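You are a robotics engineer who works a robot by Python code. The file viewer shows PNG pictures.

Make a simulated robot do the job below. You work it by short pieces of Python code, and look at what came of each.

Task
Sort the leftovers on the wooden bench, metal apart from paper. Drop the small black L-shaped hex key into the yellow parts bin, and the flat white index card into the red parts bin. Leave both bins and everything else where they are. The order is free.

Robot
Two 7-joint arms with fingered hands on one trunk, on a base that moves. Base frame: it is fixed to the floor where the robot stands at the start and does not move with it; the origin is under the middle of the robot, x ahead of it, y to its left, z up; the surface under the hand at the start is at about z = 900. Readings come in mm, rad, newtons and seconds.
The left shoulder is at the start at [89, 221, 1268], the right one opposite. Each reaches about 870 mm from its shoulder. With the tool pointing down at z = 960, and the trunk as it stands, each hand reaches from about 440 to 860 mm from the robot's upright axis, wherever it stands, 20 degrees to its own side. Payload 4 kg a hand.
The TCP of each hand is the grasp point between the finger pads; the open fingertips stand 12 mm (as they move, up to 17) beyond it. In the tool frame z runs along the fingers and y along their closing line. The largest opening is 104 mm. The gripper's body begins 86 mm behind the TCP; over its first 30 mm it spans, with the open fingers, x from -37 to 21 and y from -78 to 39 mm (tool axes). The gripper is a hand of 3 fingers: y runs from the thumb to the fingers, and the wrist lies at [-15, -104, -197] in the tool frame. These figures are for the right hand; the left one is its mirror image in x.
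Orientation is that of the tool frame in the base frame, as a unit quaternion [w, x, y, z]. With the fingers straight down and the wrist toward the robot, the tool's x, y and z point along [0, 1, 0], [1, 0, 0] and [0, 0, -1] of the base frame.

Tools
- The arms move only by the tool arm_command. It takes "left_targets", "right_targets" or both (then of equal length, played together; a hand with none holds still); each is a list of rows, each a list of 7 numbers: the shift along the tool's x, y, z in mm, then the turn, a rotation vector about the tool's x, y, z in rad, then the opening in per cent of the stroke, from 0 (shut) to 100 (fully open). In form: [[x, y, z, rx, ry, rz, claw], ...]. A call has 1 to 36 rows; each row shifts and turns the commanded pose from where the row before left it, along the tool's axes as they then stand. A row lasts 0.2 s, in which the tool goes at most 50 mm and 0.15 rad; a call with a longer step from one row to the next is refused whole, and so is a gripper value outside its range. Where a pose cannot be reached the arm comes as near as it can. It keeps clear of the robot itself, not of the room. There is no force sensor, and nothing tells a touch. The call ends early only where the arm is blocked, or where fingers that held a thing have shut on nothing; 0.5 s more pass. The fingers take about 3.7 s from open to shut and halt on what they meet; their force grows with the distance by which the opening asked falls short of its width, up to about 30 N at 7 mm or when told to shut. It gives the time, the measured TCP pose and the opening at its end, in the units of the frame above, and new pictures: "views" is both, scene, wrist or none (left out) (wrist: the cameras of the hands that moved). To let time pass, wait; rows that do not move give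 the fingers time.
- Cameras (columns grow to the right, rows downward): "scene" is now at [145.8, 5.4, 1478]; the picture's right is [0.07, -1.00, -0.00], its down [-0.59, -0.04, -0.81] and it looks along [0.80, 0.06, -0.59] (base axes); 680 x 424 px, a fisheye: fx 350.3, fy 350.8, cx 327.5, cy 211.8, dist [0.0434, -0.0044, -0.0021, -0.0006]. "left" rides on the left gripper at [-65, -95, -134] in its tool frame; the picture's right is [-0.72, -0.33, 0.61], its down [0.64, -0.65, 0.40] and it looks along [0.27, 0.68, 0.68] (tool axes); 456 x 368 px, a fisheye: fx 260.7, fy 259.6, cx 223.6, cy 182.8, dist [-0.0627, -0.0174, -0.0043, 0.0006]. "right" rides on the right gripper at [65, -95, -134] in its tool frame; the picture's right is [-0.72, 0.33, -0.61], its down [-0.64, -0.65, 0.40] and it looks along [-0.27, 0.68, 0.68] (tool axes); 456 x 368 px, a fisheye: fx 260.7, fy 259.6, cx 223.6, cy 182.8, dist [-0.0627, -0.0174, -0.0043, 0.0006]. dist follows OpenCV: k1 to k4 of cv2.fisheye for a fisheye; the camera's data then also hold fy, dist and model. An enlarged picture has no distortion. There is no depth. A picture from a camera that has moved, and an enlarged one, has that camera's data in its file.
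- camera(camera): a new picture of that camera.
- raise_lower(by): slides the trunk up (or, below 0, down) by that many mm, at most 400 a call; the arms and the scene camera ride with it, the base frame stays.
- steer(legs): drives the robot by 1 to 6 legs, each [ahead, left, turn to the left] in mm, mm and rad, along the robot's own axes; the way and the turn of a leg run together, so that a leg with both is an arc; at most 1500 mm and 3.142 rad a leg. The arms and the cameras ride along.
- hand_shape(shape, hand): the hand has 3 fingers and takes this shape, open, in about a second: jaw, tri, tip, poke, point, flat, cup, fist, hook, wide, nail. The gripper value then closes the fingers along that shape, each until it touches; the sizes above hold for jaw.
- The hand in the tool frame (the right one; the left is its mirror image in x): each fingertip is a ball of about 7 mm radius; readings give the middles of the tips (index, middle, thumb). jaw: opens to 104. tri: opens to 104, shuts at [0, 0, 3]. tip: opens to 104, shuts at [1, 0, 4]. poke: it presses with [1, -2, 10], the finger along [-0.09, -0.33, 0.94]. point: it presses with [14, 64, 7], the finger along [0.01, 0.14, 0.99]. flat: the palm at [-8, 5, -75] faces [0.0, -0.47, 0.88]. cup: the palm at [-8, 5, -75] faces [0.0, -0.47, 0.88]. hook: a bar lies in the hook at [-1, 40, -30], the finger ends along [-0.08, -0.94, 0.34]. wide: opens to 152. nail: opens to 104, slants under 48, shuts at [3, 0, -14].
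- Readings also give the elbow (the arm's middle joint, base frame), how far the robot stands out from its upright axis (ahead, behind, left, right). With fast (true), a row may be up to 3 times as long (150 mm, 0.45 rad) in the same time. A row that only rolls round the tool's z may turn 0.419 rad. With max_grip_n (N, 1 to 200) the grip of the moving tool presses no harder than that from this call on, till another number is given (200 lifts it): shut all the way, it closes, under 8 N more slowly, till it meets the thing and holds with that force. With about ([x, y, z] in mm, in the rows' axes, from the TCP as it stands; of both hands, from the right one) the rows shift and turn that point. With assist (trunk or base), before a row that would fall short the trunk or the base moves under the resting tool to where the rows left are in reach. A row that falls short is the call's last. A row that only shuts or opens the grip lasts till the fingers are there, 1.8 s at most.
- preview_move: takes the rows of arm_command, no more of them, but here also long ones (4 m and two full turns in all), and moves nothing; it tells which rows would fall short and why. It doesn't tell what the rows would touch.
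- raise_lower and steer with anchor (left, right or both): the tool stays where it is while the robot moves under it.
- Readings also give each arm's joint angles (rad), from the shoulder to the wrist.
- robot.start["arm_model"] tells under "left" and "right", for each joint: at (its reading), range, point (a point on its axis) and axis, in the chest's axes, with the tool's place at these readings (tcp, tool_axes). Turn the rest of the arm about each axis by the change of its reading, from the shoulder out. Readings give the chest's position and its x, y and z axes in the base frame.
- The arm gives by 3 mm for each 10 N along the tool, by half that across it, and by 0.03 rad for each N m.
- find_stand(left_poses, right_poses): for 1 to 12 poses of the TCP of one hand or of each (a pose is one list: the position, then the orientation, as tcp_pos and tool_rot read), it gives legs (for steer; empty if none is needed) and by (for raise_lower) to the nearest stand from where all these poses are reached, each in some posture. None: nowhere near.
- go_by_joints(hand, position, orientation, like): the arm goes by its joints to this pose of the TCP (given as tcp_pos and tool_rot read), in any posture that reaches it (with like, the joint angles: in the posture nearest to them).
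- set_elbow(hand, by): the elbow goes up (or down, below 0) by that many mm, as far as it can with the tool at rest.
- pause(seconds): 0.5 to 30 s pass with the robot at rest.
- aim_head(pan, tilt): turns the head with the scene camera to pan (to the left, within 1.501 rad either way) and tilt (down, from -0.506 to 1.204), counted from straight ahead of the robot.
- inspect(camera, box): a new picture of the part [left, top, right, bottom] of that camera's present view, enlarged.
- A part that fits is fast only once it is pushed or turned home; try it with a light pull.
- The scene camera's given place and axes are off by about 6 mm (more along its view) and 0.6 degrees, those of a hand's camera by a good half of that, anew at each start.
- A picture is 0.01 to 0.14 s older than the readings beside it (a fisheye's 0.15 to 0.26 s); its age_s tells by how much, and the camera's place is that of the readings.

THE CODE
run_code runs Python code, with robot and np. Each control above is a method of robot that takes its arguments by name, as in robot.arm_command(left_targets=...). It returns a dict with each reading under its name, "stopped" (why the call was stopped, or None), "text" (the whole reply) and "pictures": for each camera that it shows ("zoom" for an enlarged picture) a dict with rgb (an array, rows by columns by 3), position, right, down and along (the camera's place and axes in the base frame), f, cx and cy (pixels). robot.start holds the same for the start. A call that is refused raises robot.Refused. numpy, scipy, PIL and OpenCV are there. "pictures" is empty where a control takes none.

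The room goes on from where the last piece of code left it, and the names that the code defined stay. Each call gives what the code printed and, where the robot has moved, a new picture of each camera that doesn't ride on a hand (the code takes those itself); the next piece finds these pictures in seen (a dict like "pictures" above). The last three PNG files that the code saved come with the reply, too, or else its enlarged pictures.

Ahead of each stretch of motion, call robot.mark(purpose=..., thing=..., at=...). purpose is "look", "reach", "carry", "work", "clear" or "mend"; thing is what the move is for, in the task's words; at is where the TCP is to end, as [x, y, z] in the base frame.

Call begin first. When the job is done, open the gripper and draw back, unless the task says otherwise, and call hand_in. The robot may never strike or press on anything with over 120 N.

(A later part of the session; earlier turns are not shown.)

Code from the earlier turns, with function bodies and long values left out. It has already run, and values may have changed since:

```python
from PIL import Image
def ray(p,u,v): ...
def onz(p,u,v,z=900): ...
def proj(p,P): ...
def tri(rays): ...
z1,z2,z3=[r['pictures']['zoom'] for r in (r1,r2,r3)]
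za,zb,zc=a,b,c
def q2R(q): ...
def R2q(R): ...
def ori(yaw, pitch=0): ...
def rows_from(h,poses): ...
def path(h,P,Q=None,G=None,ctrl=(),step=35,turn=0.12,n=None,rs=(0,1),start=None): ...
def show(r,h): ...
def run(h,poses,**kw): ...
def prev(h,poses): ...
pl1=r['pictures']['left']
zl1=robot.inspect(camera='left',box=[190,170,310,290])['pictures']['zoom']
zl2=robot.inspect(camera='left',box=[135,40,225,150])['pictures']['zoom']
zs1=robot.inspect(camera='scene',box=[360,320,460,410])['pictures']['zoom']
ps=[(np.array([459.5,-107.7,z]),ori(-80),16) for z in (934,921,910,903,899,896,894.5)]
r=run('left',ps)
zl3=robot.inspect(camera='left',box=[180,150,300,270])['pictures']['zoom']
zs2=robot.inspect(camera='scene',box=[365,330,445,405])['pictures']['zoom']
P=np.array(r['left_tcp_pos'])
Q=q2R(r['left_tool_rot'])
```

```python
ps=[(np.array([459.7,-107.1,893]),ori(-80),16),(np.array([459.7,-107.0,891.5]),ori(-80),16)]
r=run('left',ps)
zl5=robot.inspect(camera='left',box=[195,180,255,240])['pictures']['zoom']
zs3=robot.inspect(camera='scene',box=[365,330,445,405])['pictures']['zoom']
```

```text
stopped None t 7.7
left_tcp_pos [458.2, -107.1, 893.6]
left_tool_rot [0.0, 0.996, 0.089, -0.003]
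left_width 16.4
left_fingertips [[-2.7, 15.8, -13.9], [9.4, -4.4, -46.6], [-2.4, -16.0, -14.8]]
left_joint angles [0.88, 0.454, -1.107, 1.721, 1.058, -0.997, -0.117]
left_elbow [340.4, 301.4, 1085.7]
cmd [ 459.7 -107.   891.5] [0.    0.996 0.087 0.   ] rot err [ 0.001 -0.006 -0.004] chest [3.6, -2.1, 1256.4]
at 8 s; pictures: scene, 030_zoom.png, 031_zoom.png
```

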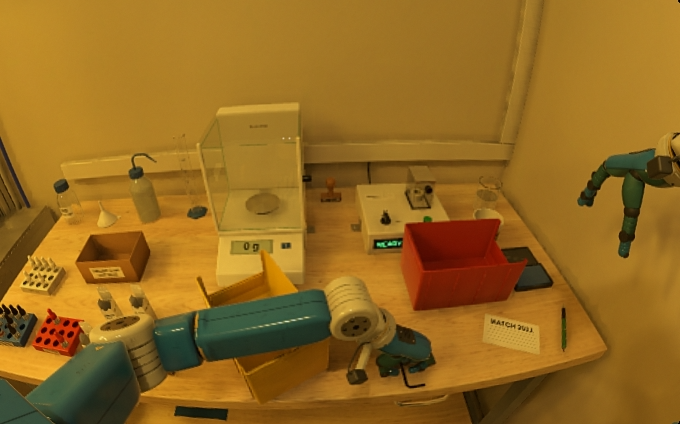

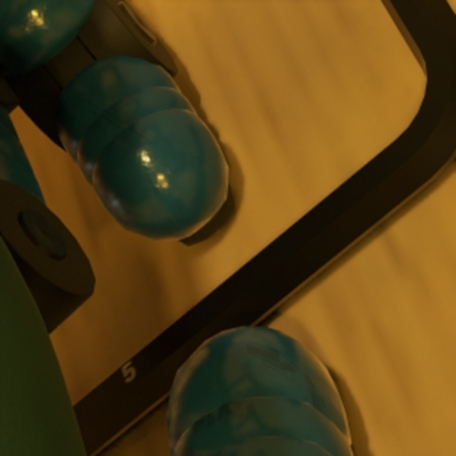

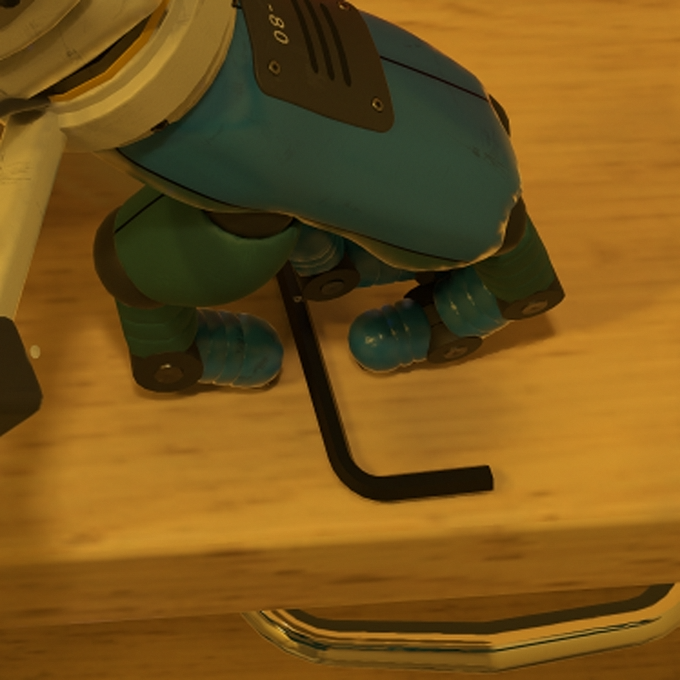

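```python
p=np.array([459.7,-107.0,891.0])
r=run('left',[(p,ori(-80),16),(p,ori(-80),0)],max_grip_n=5)
zl5=robot.inspect(camera='left',box=[180,150,300,270])['pictures']['zoom']
zs3=robot.inspect(camera='scene',box=[365,330,445,405])['pictures']['zoom']
print(r['text'])
```

```text
stopped None t 9.2
left_tcp_pos [458.0, -107.2, 893.2]
left_tool_rot [0.0, 0.996, 0.089, -0.003]
left_width 2.2
left_fingertips [[-4.2, 5.4, -14.5], [9.2, -4.4, -51.3], [-1.4, -11.0, -15.9]]
left_joint angles [0.88, 0.452, -1.107, 1.721, 1.056, -0.997, -0.117]
left_elbow [340.4, 301.4, 1085.7]
cmd [ 459.7 -107.   891. ] [0.    0.996 0.087 0.   ] rot err [ 0.001 -0.006 -0.004] chest [3.5, -2.2, 1256.4]
time: 9.2
left_tcp_pos: [458.0, -107.2, 893.2]
left_tool_rot: [0.0, 0.996, 0.089, -0.003]
left_width: 2.2
left_shape: nail
left_fingertips: [[-4.2, 5.4, -14.5], [9.2, -4.4, -51.3], [-1.4, -11.0, -15.9]]
left_joint angles: [0.88, 0.452, -1.107, 1.721, 1.056, -0.997, -0.117]
left_elbow: [340.4, 301.4, 1085.7]
right_tcp_pos: [489.9, -367.1, 1229.8]
right_tool_rot: [-0.001, 0.707, 0.707, 0.0]
right_width: 103.6
right_shape: jaw
right_fingertips: [[5.9, 57.7, 3.8], [-11.2, 59.5, 3.7], [0.4, -58.7, 2.2]]
right_joint angles: [0.604, 1.072, 0.279, 2.066, 1.138, -1.988, 0.475]
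right_elbow: [234.9, -490.2, 1170.1]
left joints allow a turn about the tool's z of: [2.793, -1.92]
trunk travel left (down, up): [-671.0, 269.0]
robot x, y, heading: [3.4, -1.3, -0.001]
stands out: [566.0, 305.0, 364.0, 573.0]
chest position: [3.5, -2.2, 1256.4]
chest axes: [[1.0, 0.0, -0.0024], [0.0, 1.0, 0.0015], [0.0024, -0.0015, 1.0]]
head pan, tilt: [0.073, 0.632]
at 9 s; pictures: scene, 034_zoom.png, 035_zoom.png
```

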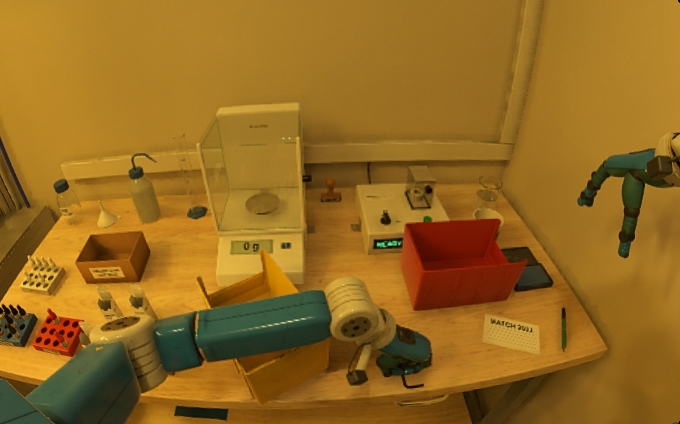

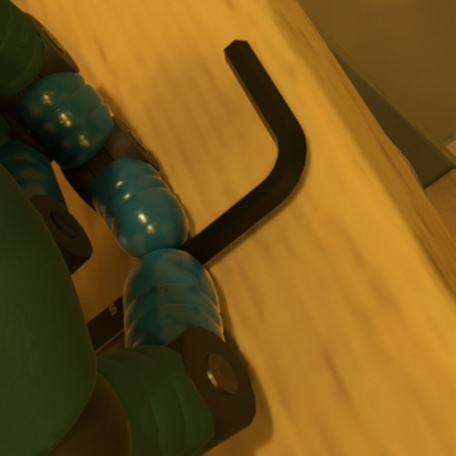

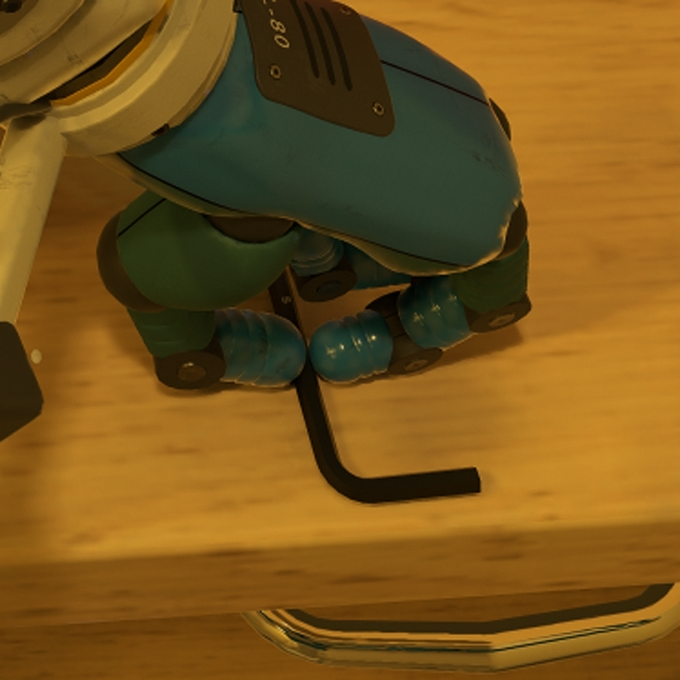

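```python
robot.mark(purpose='carry',thing='hex key',at=[505,150,945])
ps=[(np.array([459.7,-107.0,891.+8*i]),ori(-80),0) for i in range(1,6)]
r=run('left',ps)
zl6=robot.inspect(camera='left',box=[180,150,300,270])['pictures']['zoom']
zs3=robot.inspect(camera='scene',box=[360,320,460,410])['pictures']['zoom']
```

```text
stopped None t 10.7
left_tcp_pos [456.4, -107.2, 932.2]
left_tool_rot [0.0, 0.996, 0.089, -0.002]
left_width 0.3
left_fingertips [[-5.1, 4.9, -13.6], [9.4, -4.0, -56.3], [-2.2, -9.4, -14.5]]
left_joint angles [0.929, 0.473, -1.065, 1.784, 1.093, -1.063, -0.072]
left_elbow [351.6, 303.0, 1104.1]
cmd [ 459.7 -107.   931. ] [0.    0.996 0.087 0.   ] rot err [ 0.    -0.004 -0.004] chest [3.6, -2.2, 1256.4]
at 11 s; pictures: scene, 038_zoom.png, 039_zoom.png
```

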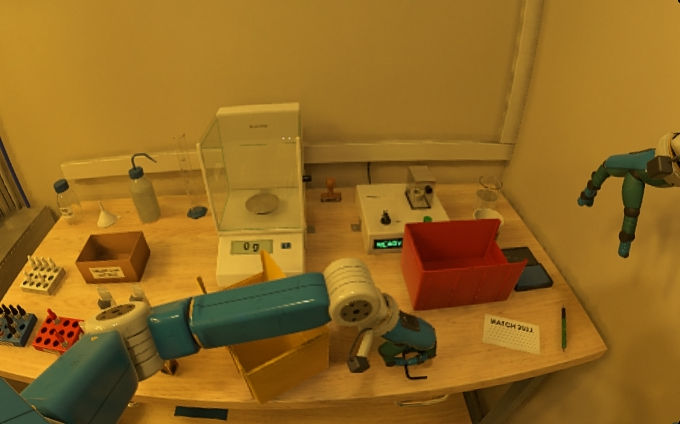

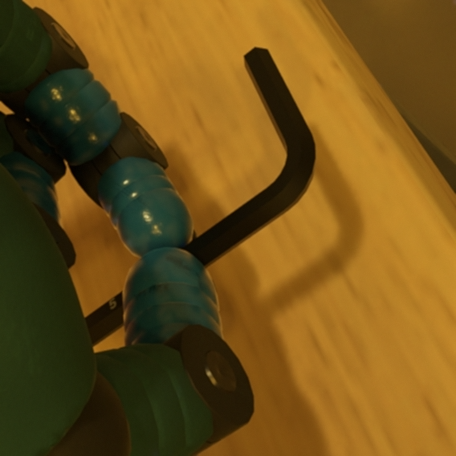

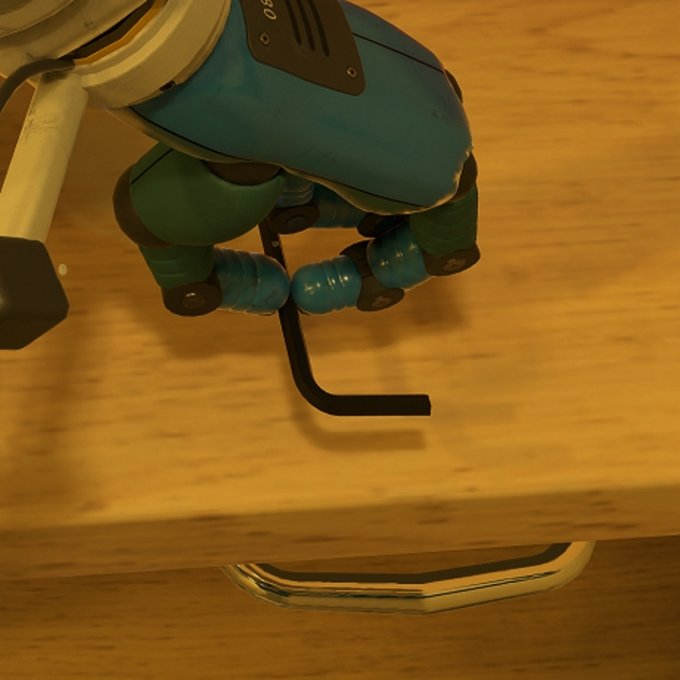

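```python
ps=path('left',[502,146,1000],ori(-92),0,ctrl=[[460,-107,1120],[502,146,1150]],step=28,turn=0.08)
ps+=[(np.array([502,146,z]),ori(-92),0) for z in (985,970,957,947,941.)]
print(len(ps)); print(np.array([p[0] for p in ps]))
pv=prev('left',ps)
if 'every row is in reach' in pv['text']:
    r=run('left',ps,views='wrist')
    Image.fromarray(r['pictures']['left']['rgb']).resize((912,736)).save('l.png')
```

```text
23
[[ 459.856 -106.228  948.781]
 [ 460.395 -103.183  969.693]
 [ 461.475  -96.885  992.302]
 [ 463.211  -86.64  1015.19 ]
 [ 465.651  -72.142 1037.016]
 [ 468.772  -53.528 1056.577]
 [ 472.477  -31.372 1072.853]
 [ 476.608   -6.621 1085.048]
 [ 480.962   19.5   1092.625]
 [ 485.312   45.621 1095.321]
 [ 489.431   70.372 1093.165]
 [ 493.116   92.528 1086.472]
 [ 496.209  111.142 1075.839]
 [ 498.618  125.64  1062.117]
 [ 500.32   135.885 1046.379]
 [ 501.366  142.183 1029.87 ]
 [ 501.872  145.228 1013.946]
 [ 502.     146.    1000.   ]
 [ 502.     146.     985.   ]
 [ 502.     146.     970.   ]
 [ 502.     146.     957.   ]
 [ 502.     146.     947.   ]
 [ 502.     146.     941.   ]]
every row is in reach
left fingertips at the last pose, as now bent (base frame): [[495.0, 141.0, 955.0], [509.0, 150.0, 999.0], [498.0, 156.0, 957.0]]
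stopped None t 15.7
left_tcp_pos [499.3, 146.8, 944.7]
left_tool_rot [0.002, 1.0, -0.017, -0.002]
left_width 0.0
left_fingertips [[-3.7, 2.6, -13.5], [8.9, -3.1, -53.7], [-3.2, -7.6, -16.3]]
left_joint angles [0.667, 0.951, -0.702, 1.778, 1.648, -1.237, -0.908]
left_elbow [265.7, 453.0, 1127.7]
cmd [502. 146. 941.] [ 0.     1.    -0.017  0.   ] rot err [-0.004 -0.004 -0.001] chest [2.0, 0.3, 1254.0]
at 16 s; pictures: scene, l.png
```

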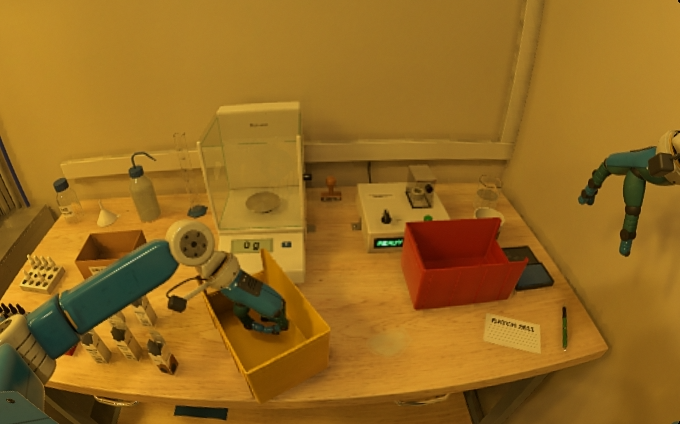

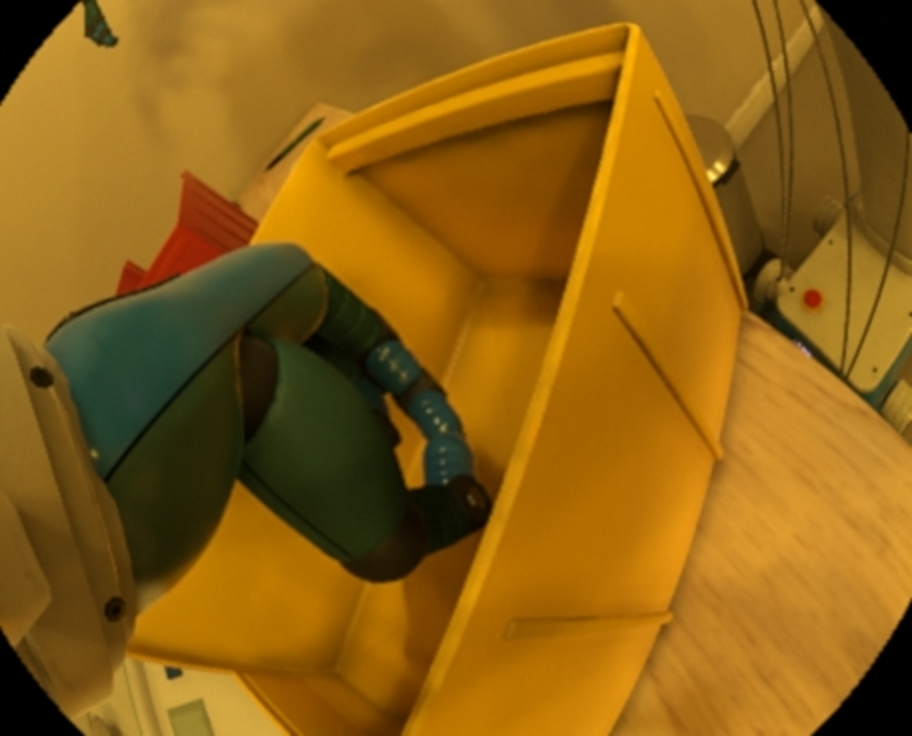

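```python
print(r['text'])
a=robot.inspect(camera='scene',box=[180,240,345,410])['pictures']['zoom']
b=robot.inspect(camera='scene',box=[120,220,560,424])['pictures']['zoom']
c=robot.inspect(camera='left',box=[90,180,250,368])['pictures']['zoom']
```

```text
time: 15.7
left_tcp_pos: [499.3, 146.8, 944.7]
left_tool_rot: [0.002, 1.0, -0.017, -0.002]
left_width: 0.0
left_shape: nail
left_fingertips: [[-3.7, 2.6, -13.5], [8.9, -3.1, -53.7], [-3.2, -7.6, -16.3]]
left_joint angles: [0.667, 0.951, -0.702, 1.778, 1.648, -1.237, -0.908]
left_elbow: [265.7, 453.0, 1127.7]
right_tcp_pos: [489.7, -366.2, 1230.1]
right_tool_rot: [-0.001, 0.707, 0.707, 0.0]
right_width: 103.6
right_shape: jaw
right_fingertips: [[5.9, 57.7, 3.8], [-11.2, 59.5, 3.7], [0.4, -58.7, 2.2]]
right_joint angles: [0.613, 1.075, 0.279, 2.061, 1.141, -1.991, 0.475]
right_elbow: [235.8, -490.2, 1169.0]
left joints allow a turn about the tool's z of: [2.443, -2.269]
trunk travel left (down, up): [-671.0, 269.0]
robot x, y, heading: [3.4, -1.3, -0.001]
stands out: [572.0, 304.0, 531.0, 572.0]
chest position: [2.0, 0.3, 1254.0]
chest axes: [[1.0, 0.0, -0.0023], [0.0, 1.0, 0.0004], [0.0023, -0.0004, 1.0]]
head pan, tilt: [0.073, 0.632]
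at 16 s; pictures: 044_zoom.png, 045_zoom.png, 046_zoom.png
```

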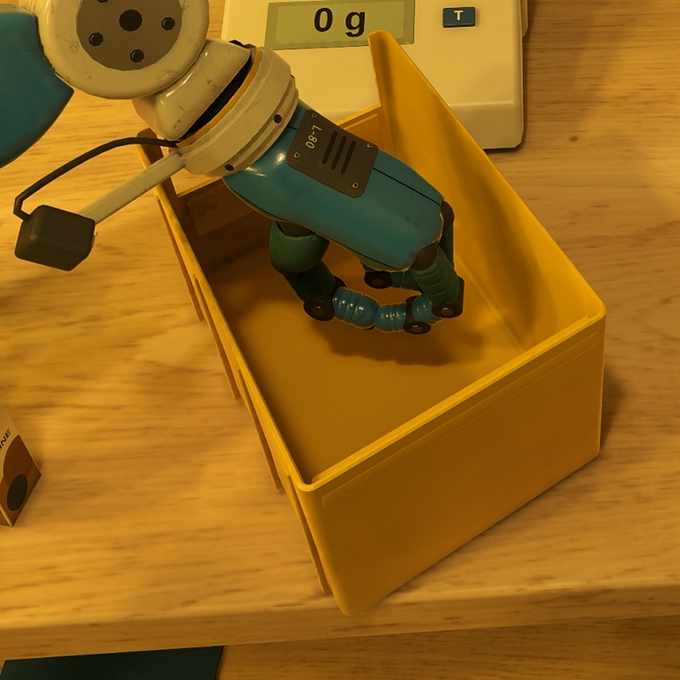

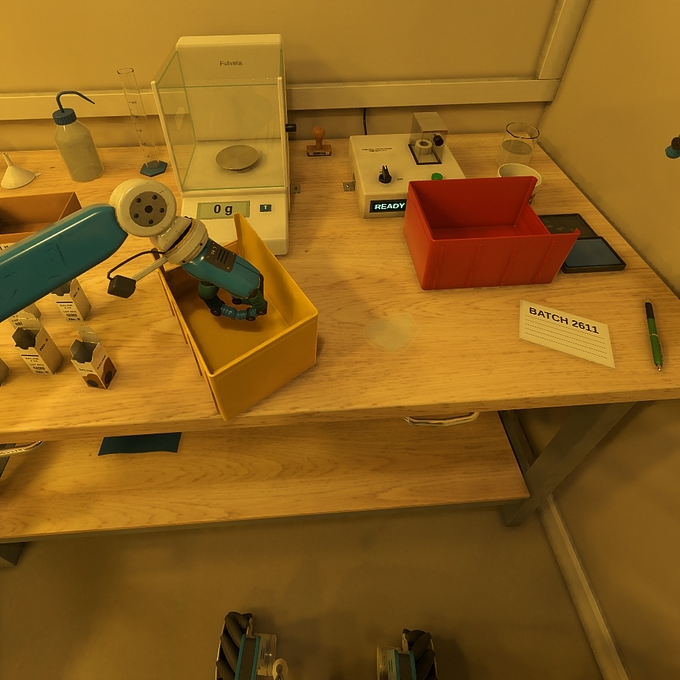

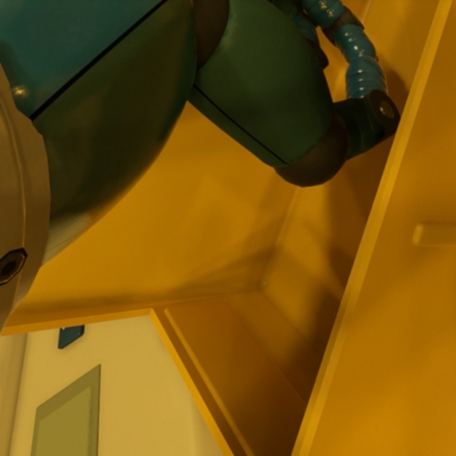

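```python
a=robot.inspect(camera='left',box=[200,110,320,260])['pictures']['zoom']
b=robot.inspect(camera='left',box=[340,40,456,240])['pictures']['zoom']
c=robot.inspect(camera='right',box=[0,200,140,368])['pictures']['zoom']
```

```text
at 16 s; pictures: 047_zoom.png, 048_zoom.png, 049_zoom.png
```

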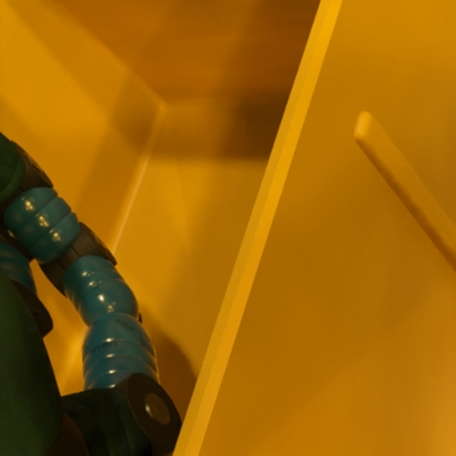

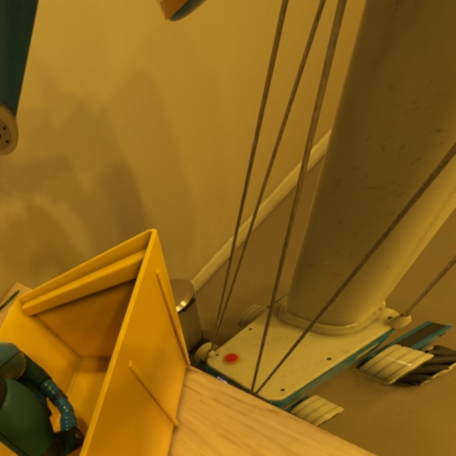

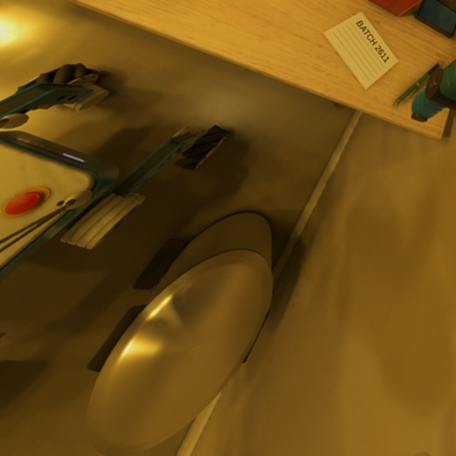

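```python
robot.mark(purpose='clear',thing='yellow parts bin',at=[540,120,1100])
ps=path('left',[540,120,1100],ori(-92),16,ctrl=[[502,146,1080]],step=35)
r=run('left',ps,views='wrist')
pl2=r['pictures']['left']
Image.fromarray(pl2['rgb']).resize((912,736)).save('l.png')
```

```text
stopped None t 17.4
left_tcp_pos [536.8, 120.0, 1101.7]
left_tool_rot [0.002, 1.0, -0.017, -0.002]
left_width 16.1
left_fingertips [[-2.4, 15.9, -13.1], [7.9, -3.9, -47.5], [-2.9, -16.0, -15.5]]
left_joint angles [0.991, 0.93, -0.634, 1.698, 1.796, -1.45, -0.731]
left_elbow [326.5, 420.8, 1196.2]
cmd [ 540.  120. 1100.] [ 0.     1.    -0.017  0.   ] rot err [-0.004 -0.004 -0.001] chest [2.8, -1.5, 1256.4]
at 17 s; pictures: scene, l.png
```

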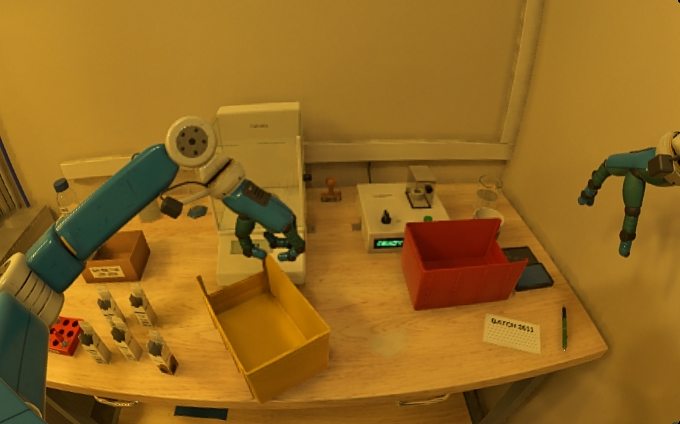

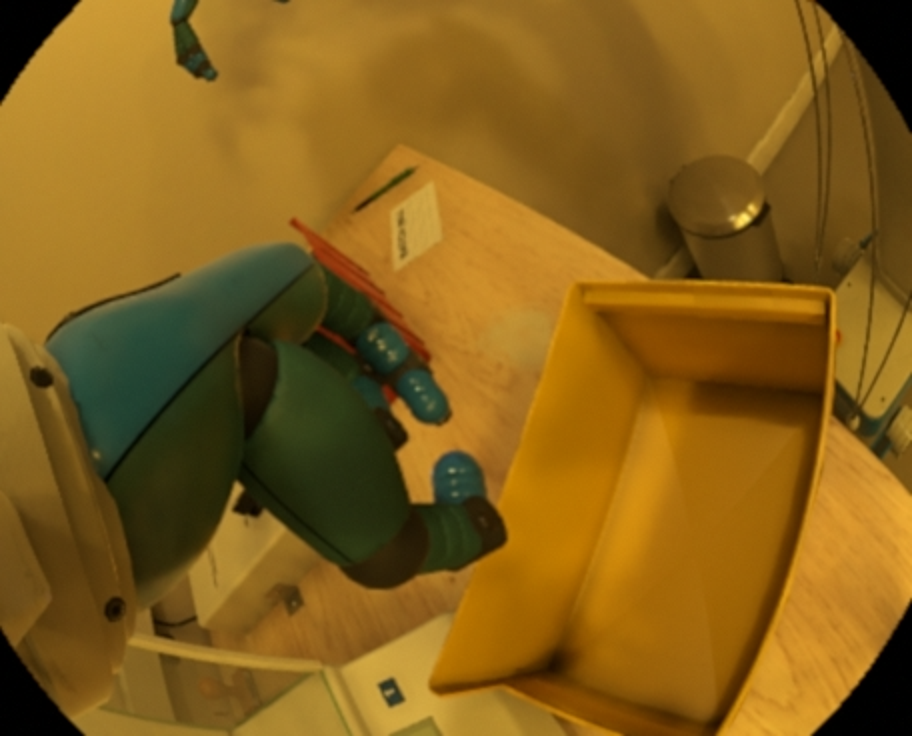

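```python
robot.mark(purpose='look',thing='hex key',at=[540,120,1100])
r=robot.aim_head(pan=0.0,tilt=1.204)
sc=r['pictures']['scene']
print({k:v for k,v in sc.items() if k!='rgb'})
a=robot.inspect(camera='scene',box=[180,190,480,424])['pictures']['zoom']
```

```text
{'position': array([ 111.7,   -0.9, 1435. ]), 'right': array([-0.001, -1.   , -0.001]), 'down': array([-0.933,  0.002, -0.359]), 'along': array([ 0.359,  0.   , -0.933]), 'f': 350.3, 'cx': 327.5, 'cy': 211.8, 'fy': 350.8, 'dist': array([ 0.043, -0.004, -0.002, -0.001]), 'model': 'fisheye', 'age_s': 0.21}
at 19 s; pictures: scene, 053_zoom.png
```

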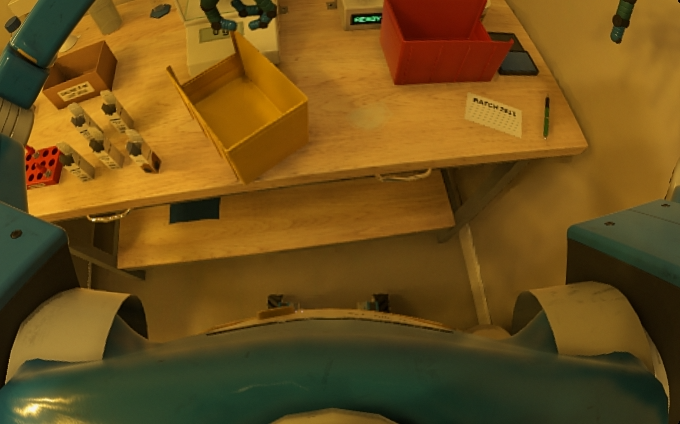

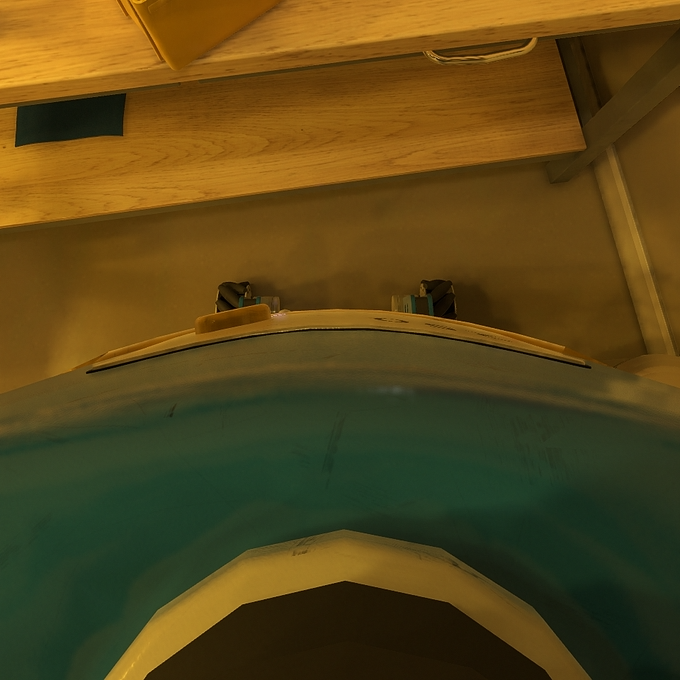

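```python
def enh(p,name,g=0.6,sz=800):
    im=(255*(p['rgb']/255.)**g).astype(np.uint8); Image.fromarray(im).resize((sz,int(sz*im.shape[0]/im.shape[1])),Image.LANCZOS).save(name)
pr=robot.camera(camera='right')['pictures']['right']; enh(pr,'r.png',0.7,912)
a=robot.inspect(camera='right',box=[0,245,70,335])['pictures']['zoom']; enh(a,'a.png')
b=robot.inspect(camera='left',box=[380,90,456,250])['pictures']['zoom']; enh(b,'b.png')
```

```text
at 19 s; pictures: r.png, a.png, b.png
```

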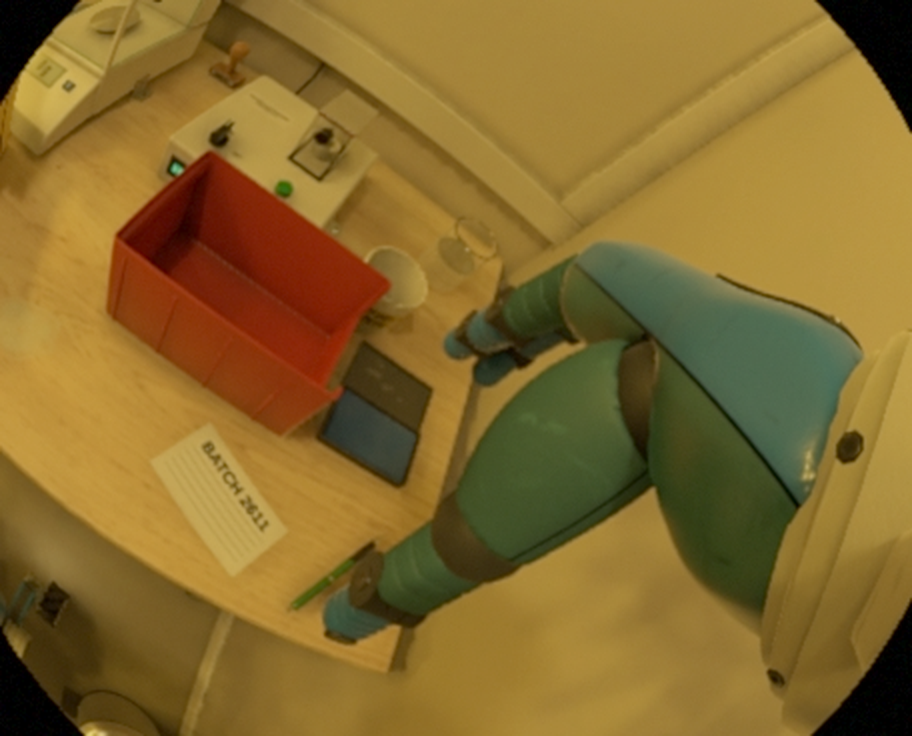

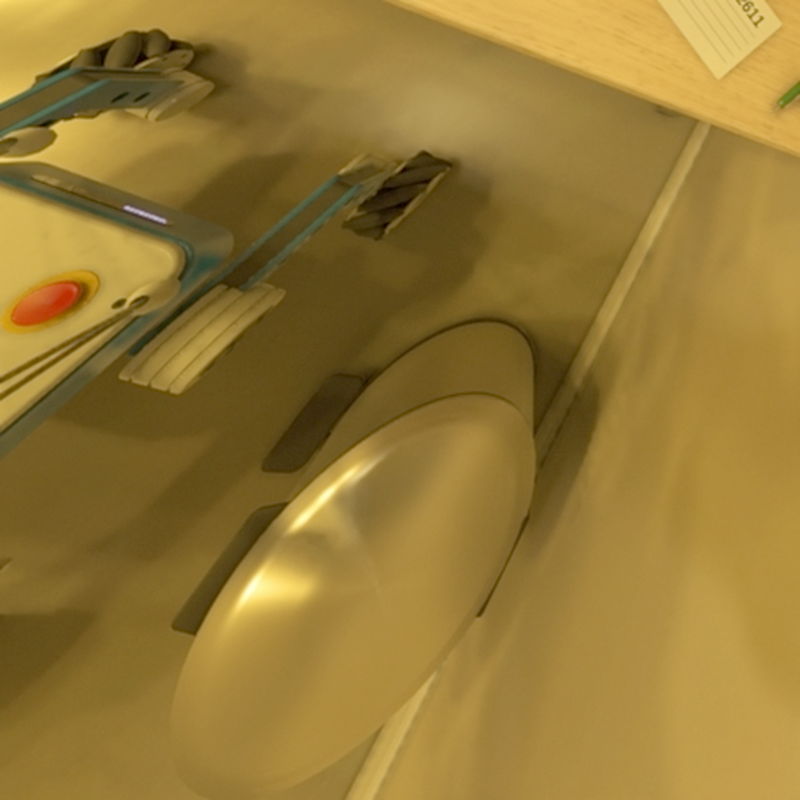

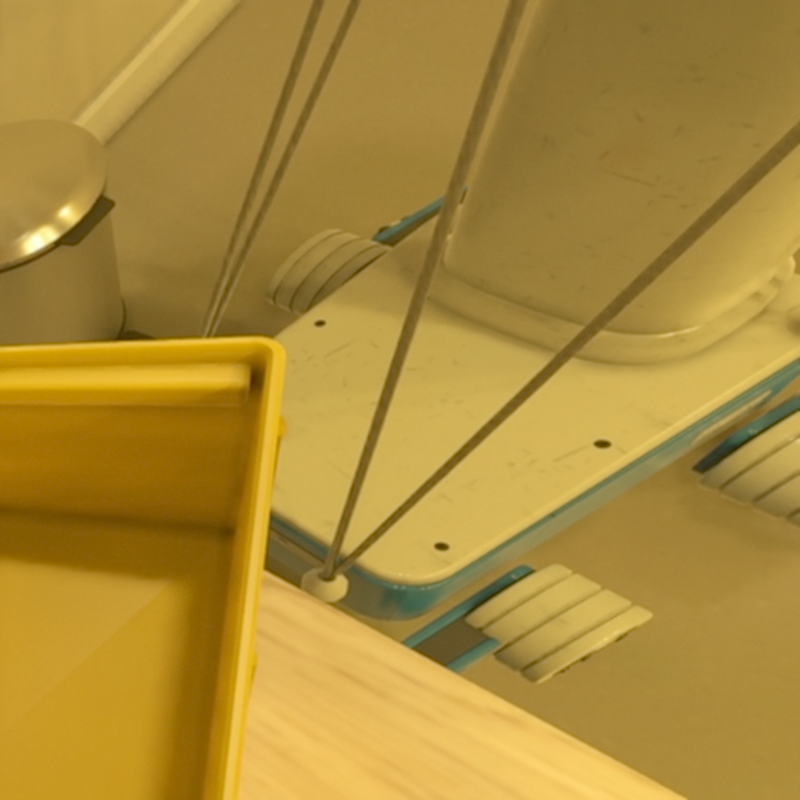

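```python
for i,bx in enumerate([[90,170,250,335],[230,160,390,320],[370,150,560,340]]):
    a=robot.inspect(camera='scene',box=bx)['pictures']['zoom']; enh(a,f't{i}.png',0.65)
```

```text
at 19 s; pictures: t0.png, t1.png, t2.png
```

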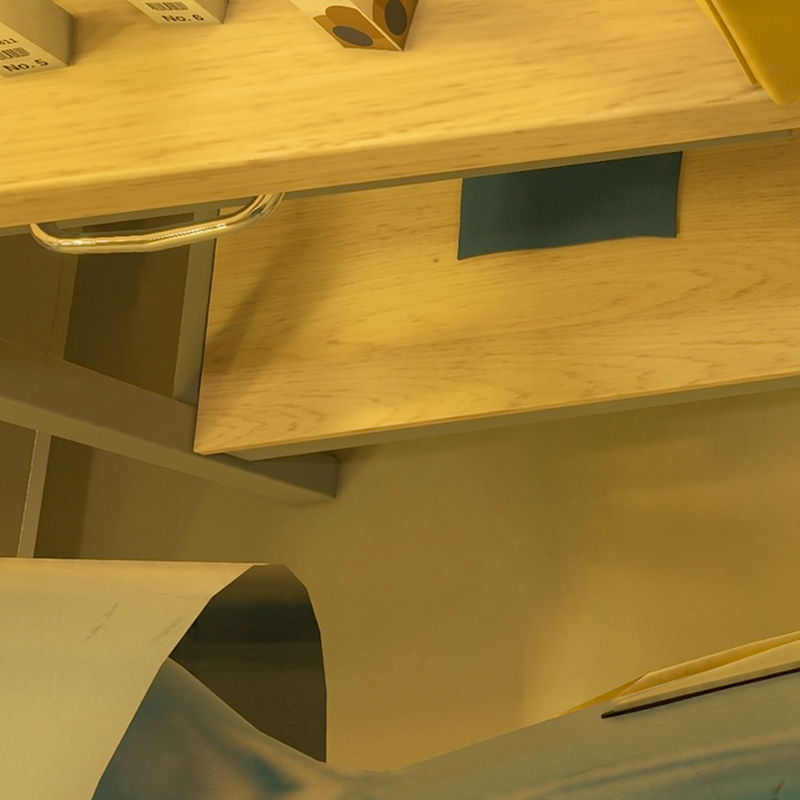

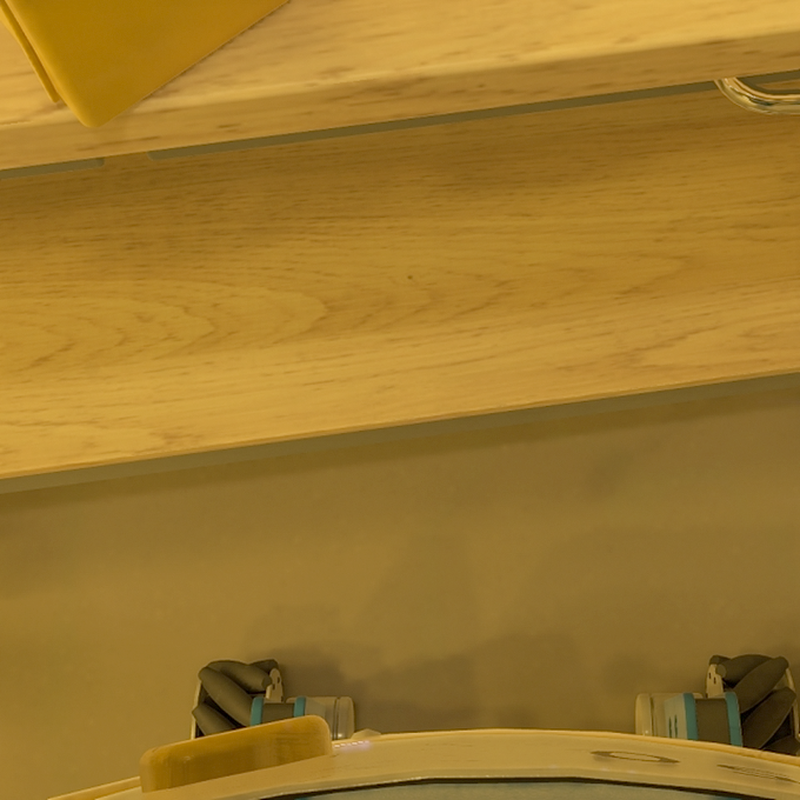

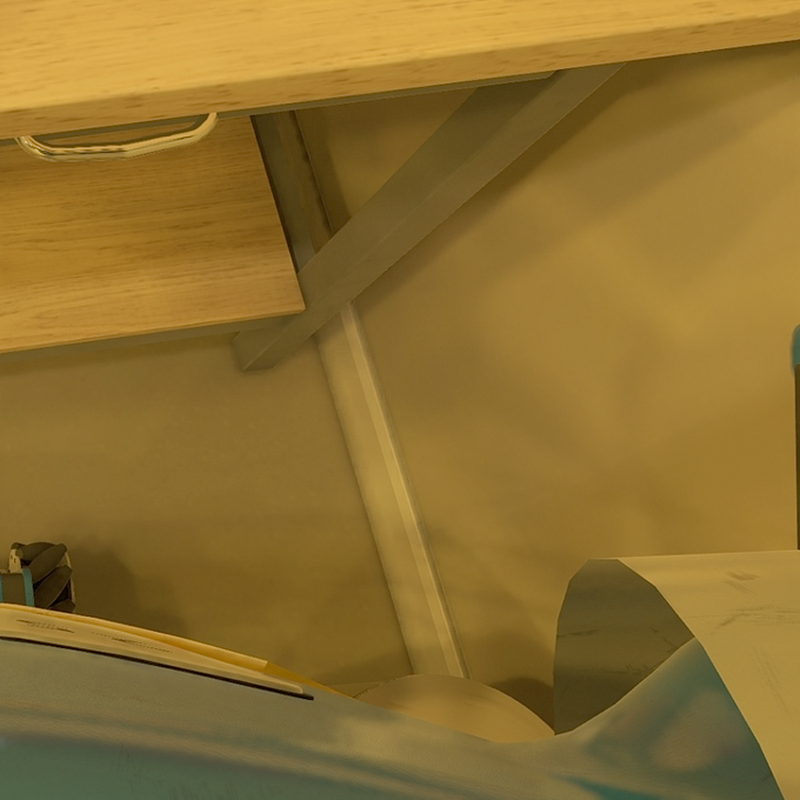

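```python
for i,bx in enumerate([[10,20,220,230],[190,0,400,200],[380,0,600,190]]):
    a=robot.inspect(camera='scene',box=bx)['pictures']['zoom']; enh(a,f'u{i}.png',0.7)
```

```text
at 19 s; pictures: u0.png, u1.png, u2.png
```

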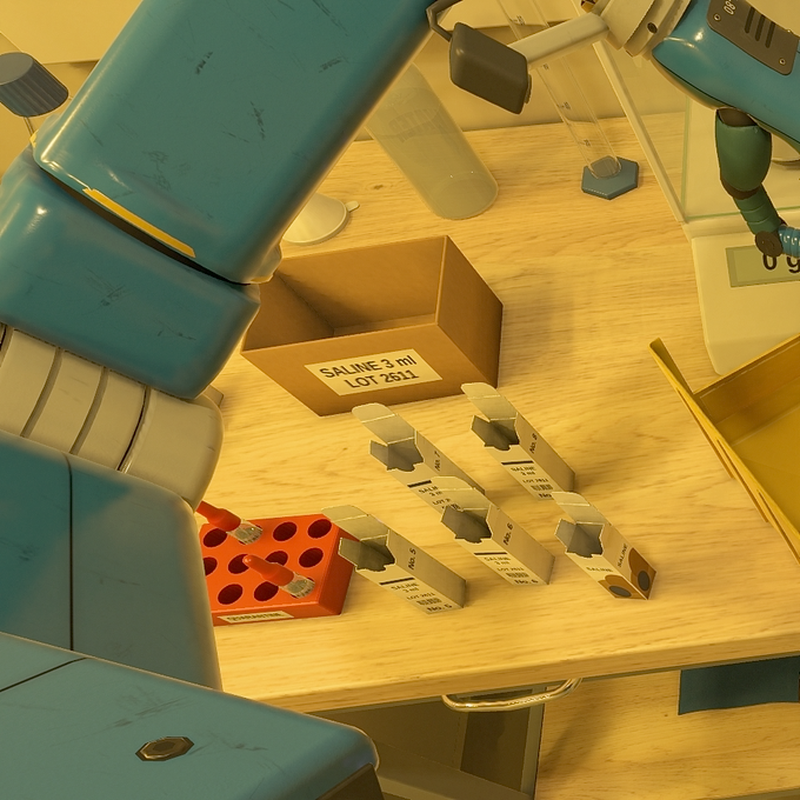

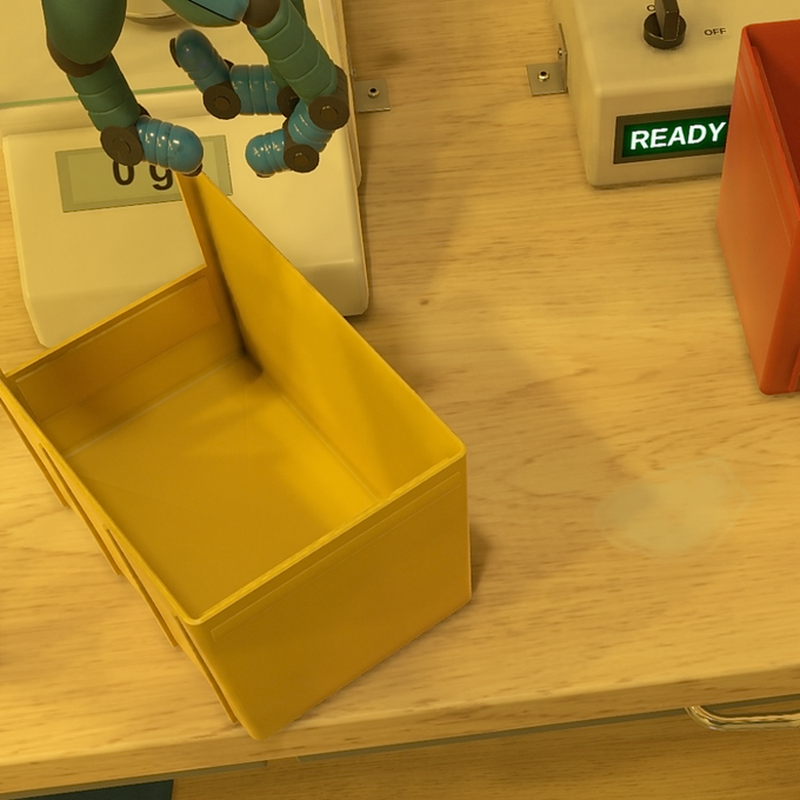

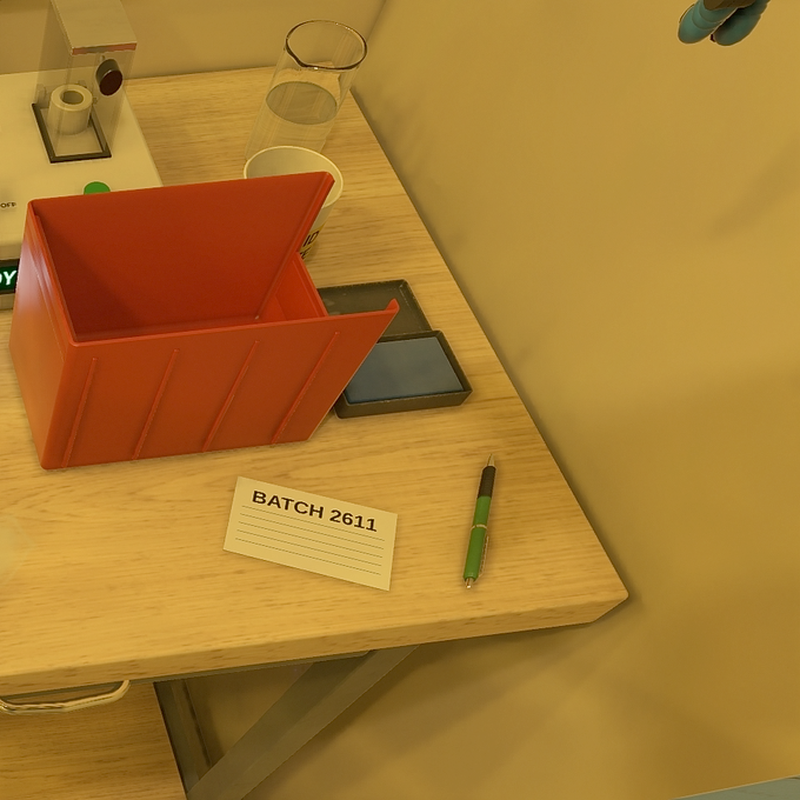

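```python
print(proj(pr,[560,70,902]),proj(pr,[470,20,902]))
a=robot.inspect(camera='right',box=[0,40,30,170])['pictures']['zoom']; enh(a,'a.png',0.8)
zr3=a
```

```text
[ -5.089 109.759] [-22.256 148.403]
at 19 s; pictures: a.png
```

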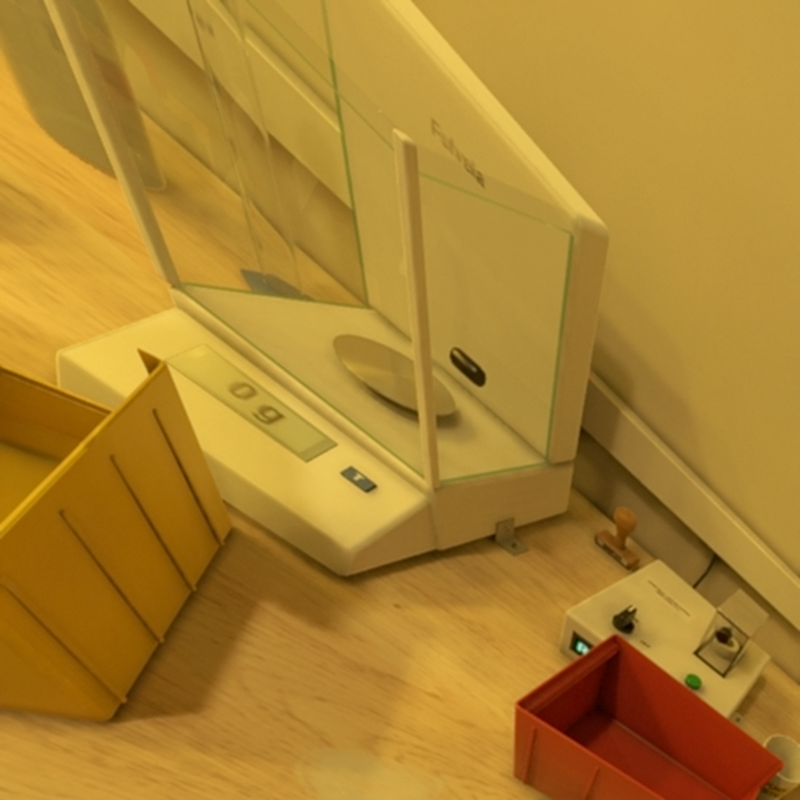

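```python
a=robot.inspect(camera='left',box=[270,130,440,368])['pictures']['zoom']; enh(a,'a.png',0.8)
b=robot.inspect(camera='right',box=[0,225,20,300])['pictures']['zoom']; enh(b,'b.png',0.6)
c=robot.inspect(camera='left',box=[430,120,456,290])['pictures']['zoom']; enh(c,'c.png',0.6)
```

```text
at 19 s; pictures: a.png, b.png, c.png
```

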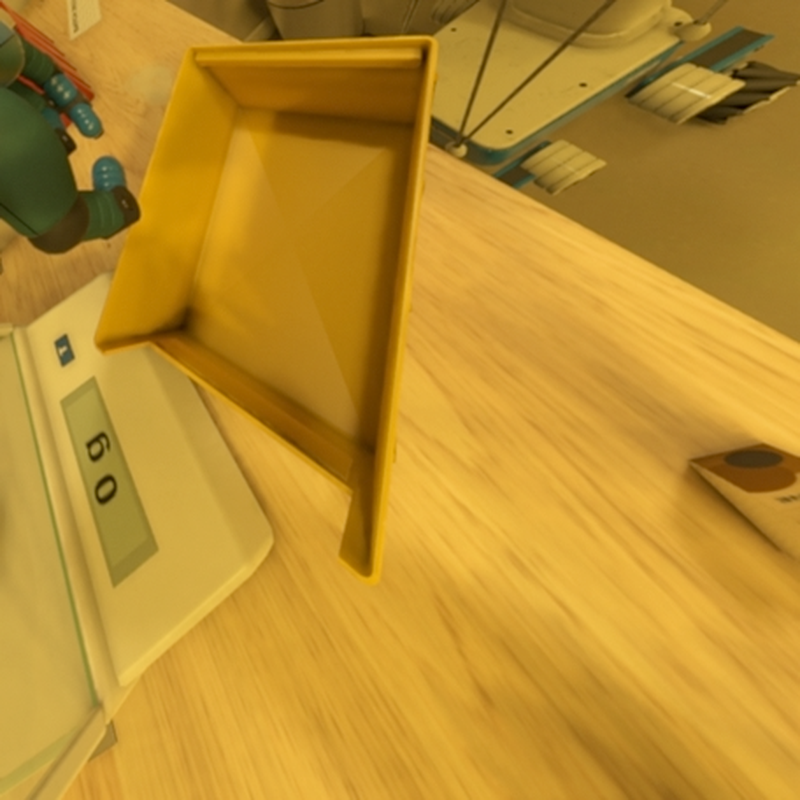

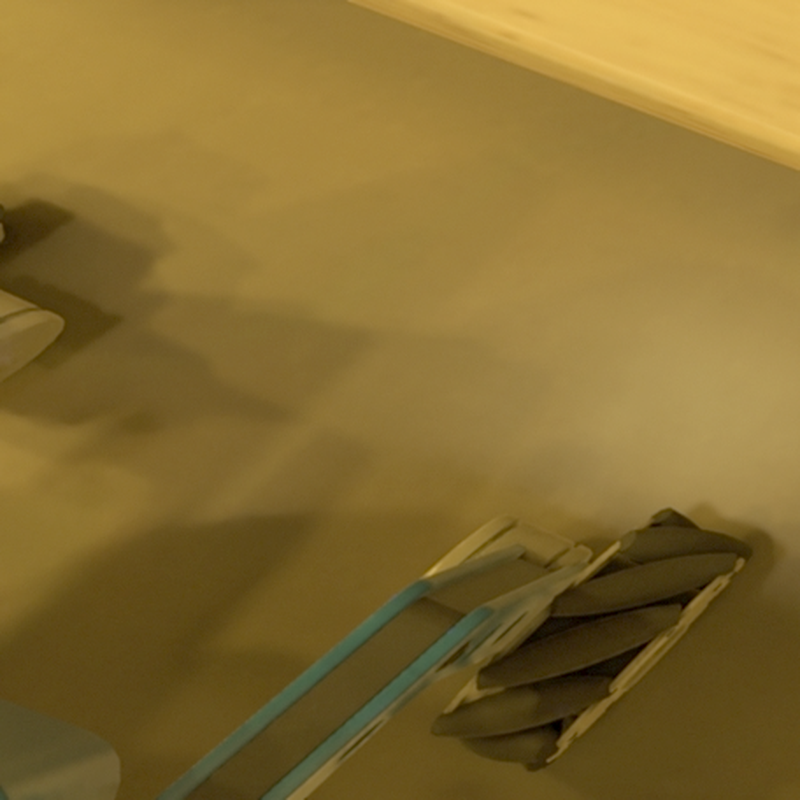

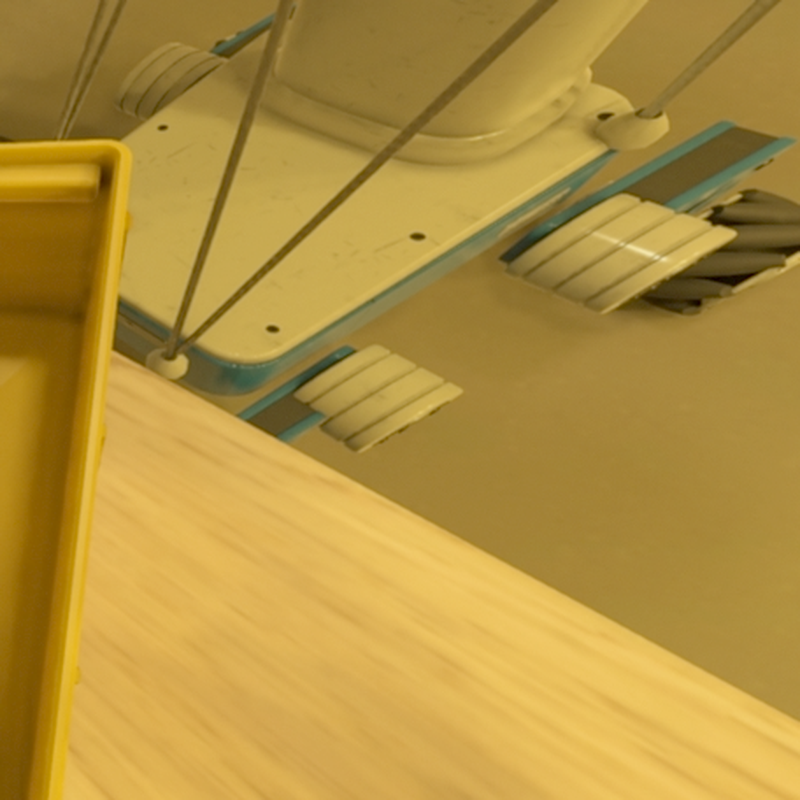

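```python
print('can top',*tri([ray(pl2,718/2,196/2),ray(pl1,812/2,225/2),ray(pr,110/2,745/2)]))
nrm=np.array([0.991,0.134,0]); tl=np.array([-0.134,0.991,0])
robot.mark(purpose='reach',thing='index card',at=[546.5,-325,913])
ps=path('right',[547,-325,935],ori(7.7),20,ctrl=[[547,-325,1100]],step=42); print(len(ps))
ps=path('right',[547,-325,935],ori(7.7),20,ctrl=[[540,-330,1100]],n=14)
r=run('right',ps,views='wrist')
pr1=r['pictures']['right']; enh(pr1,'r.png',0.9,912)
```

```text
can top [  81.873 -426.462  447.054] [np.float64(8.932344561537901), np.float64(9.171995886362696), np.float64(6.086748263192083)]
9
stopped None t 22.7
right_tcp_pos [545.6, -324.0, 938.1]
right_tool_rot [0.0, 0.657, 0.753, 0.0]
right_width 17.7
right_fingertips [[5.8, 18.5, 3.7], [-10.9, 16.6, 4.2], [0.0, -17.6, 2.9]]
right_joint angles [0.187, 0.901, -0.152, 1.953, 0.766, -1.243, 0.333]
right_elbow [152.6, -471.8, 1063.4]
cmd [ 547. -325.  935.] [ 0.     0.658  0.753 -0.   ] rot err [-0.     0.    -0.002] chest [3.9, -1.5, 1254.5]
at 23 s; pictures: scene, r.png
```

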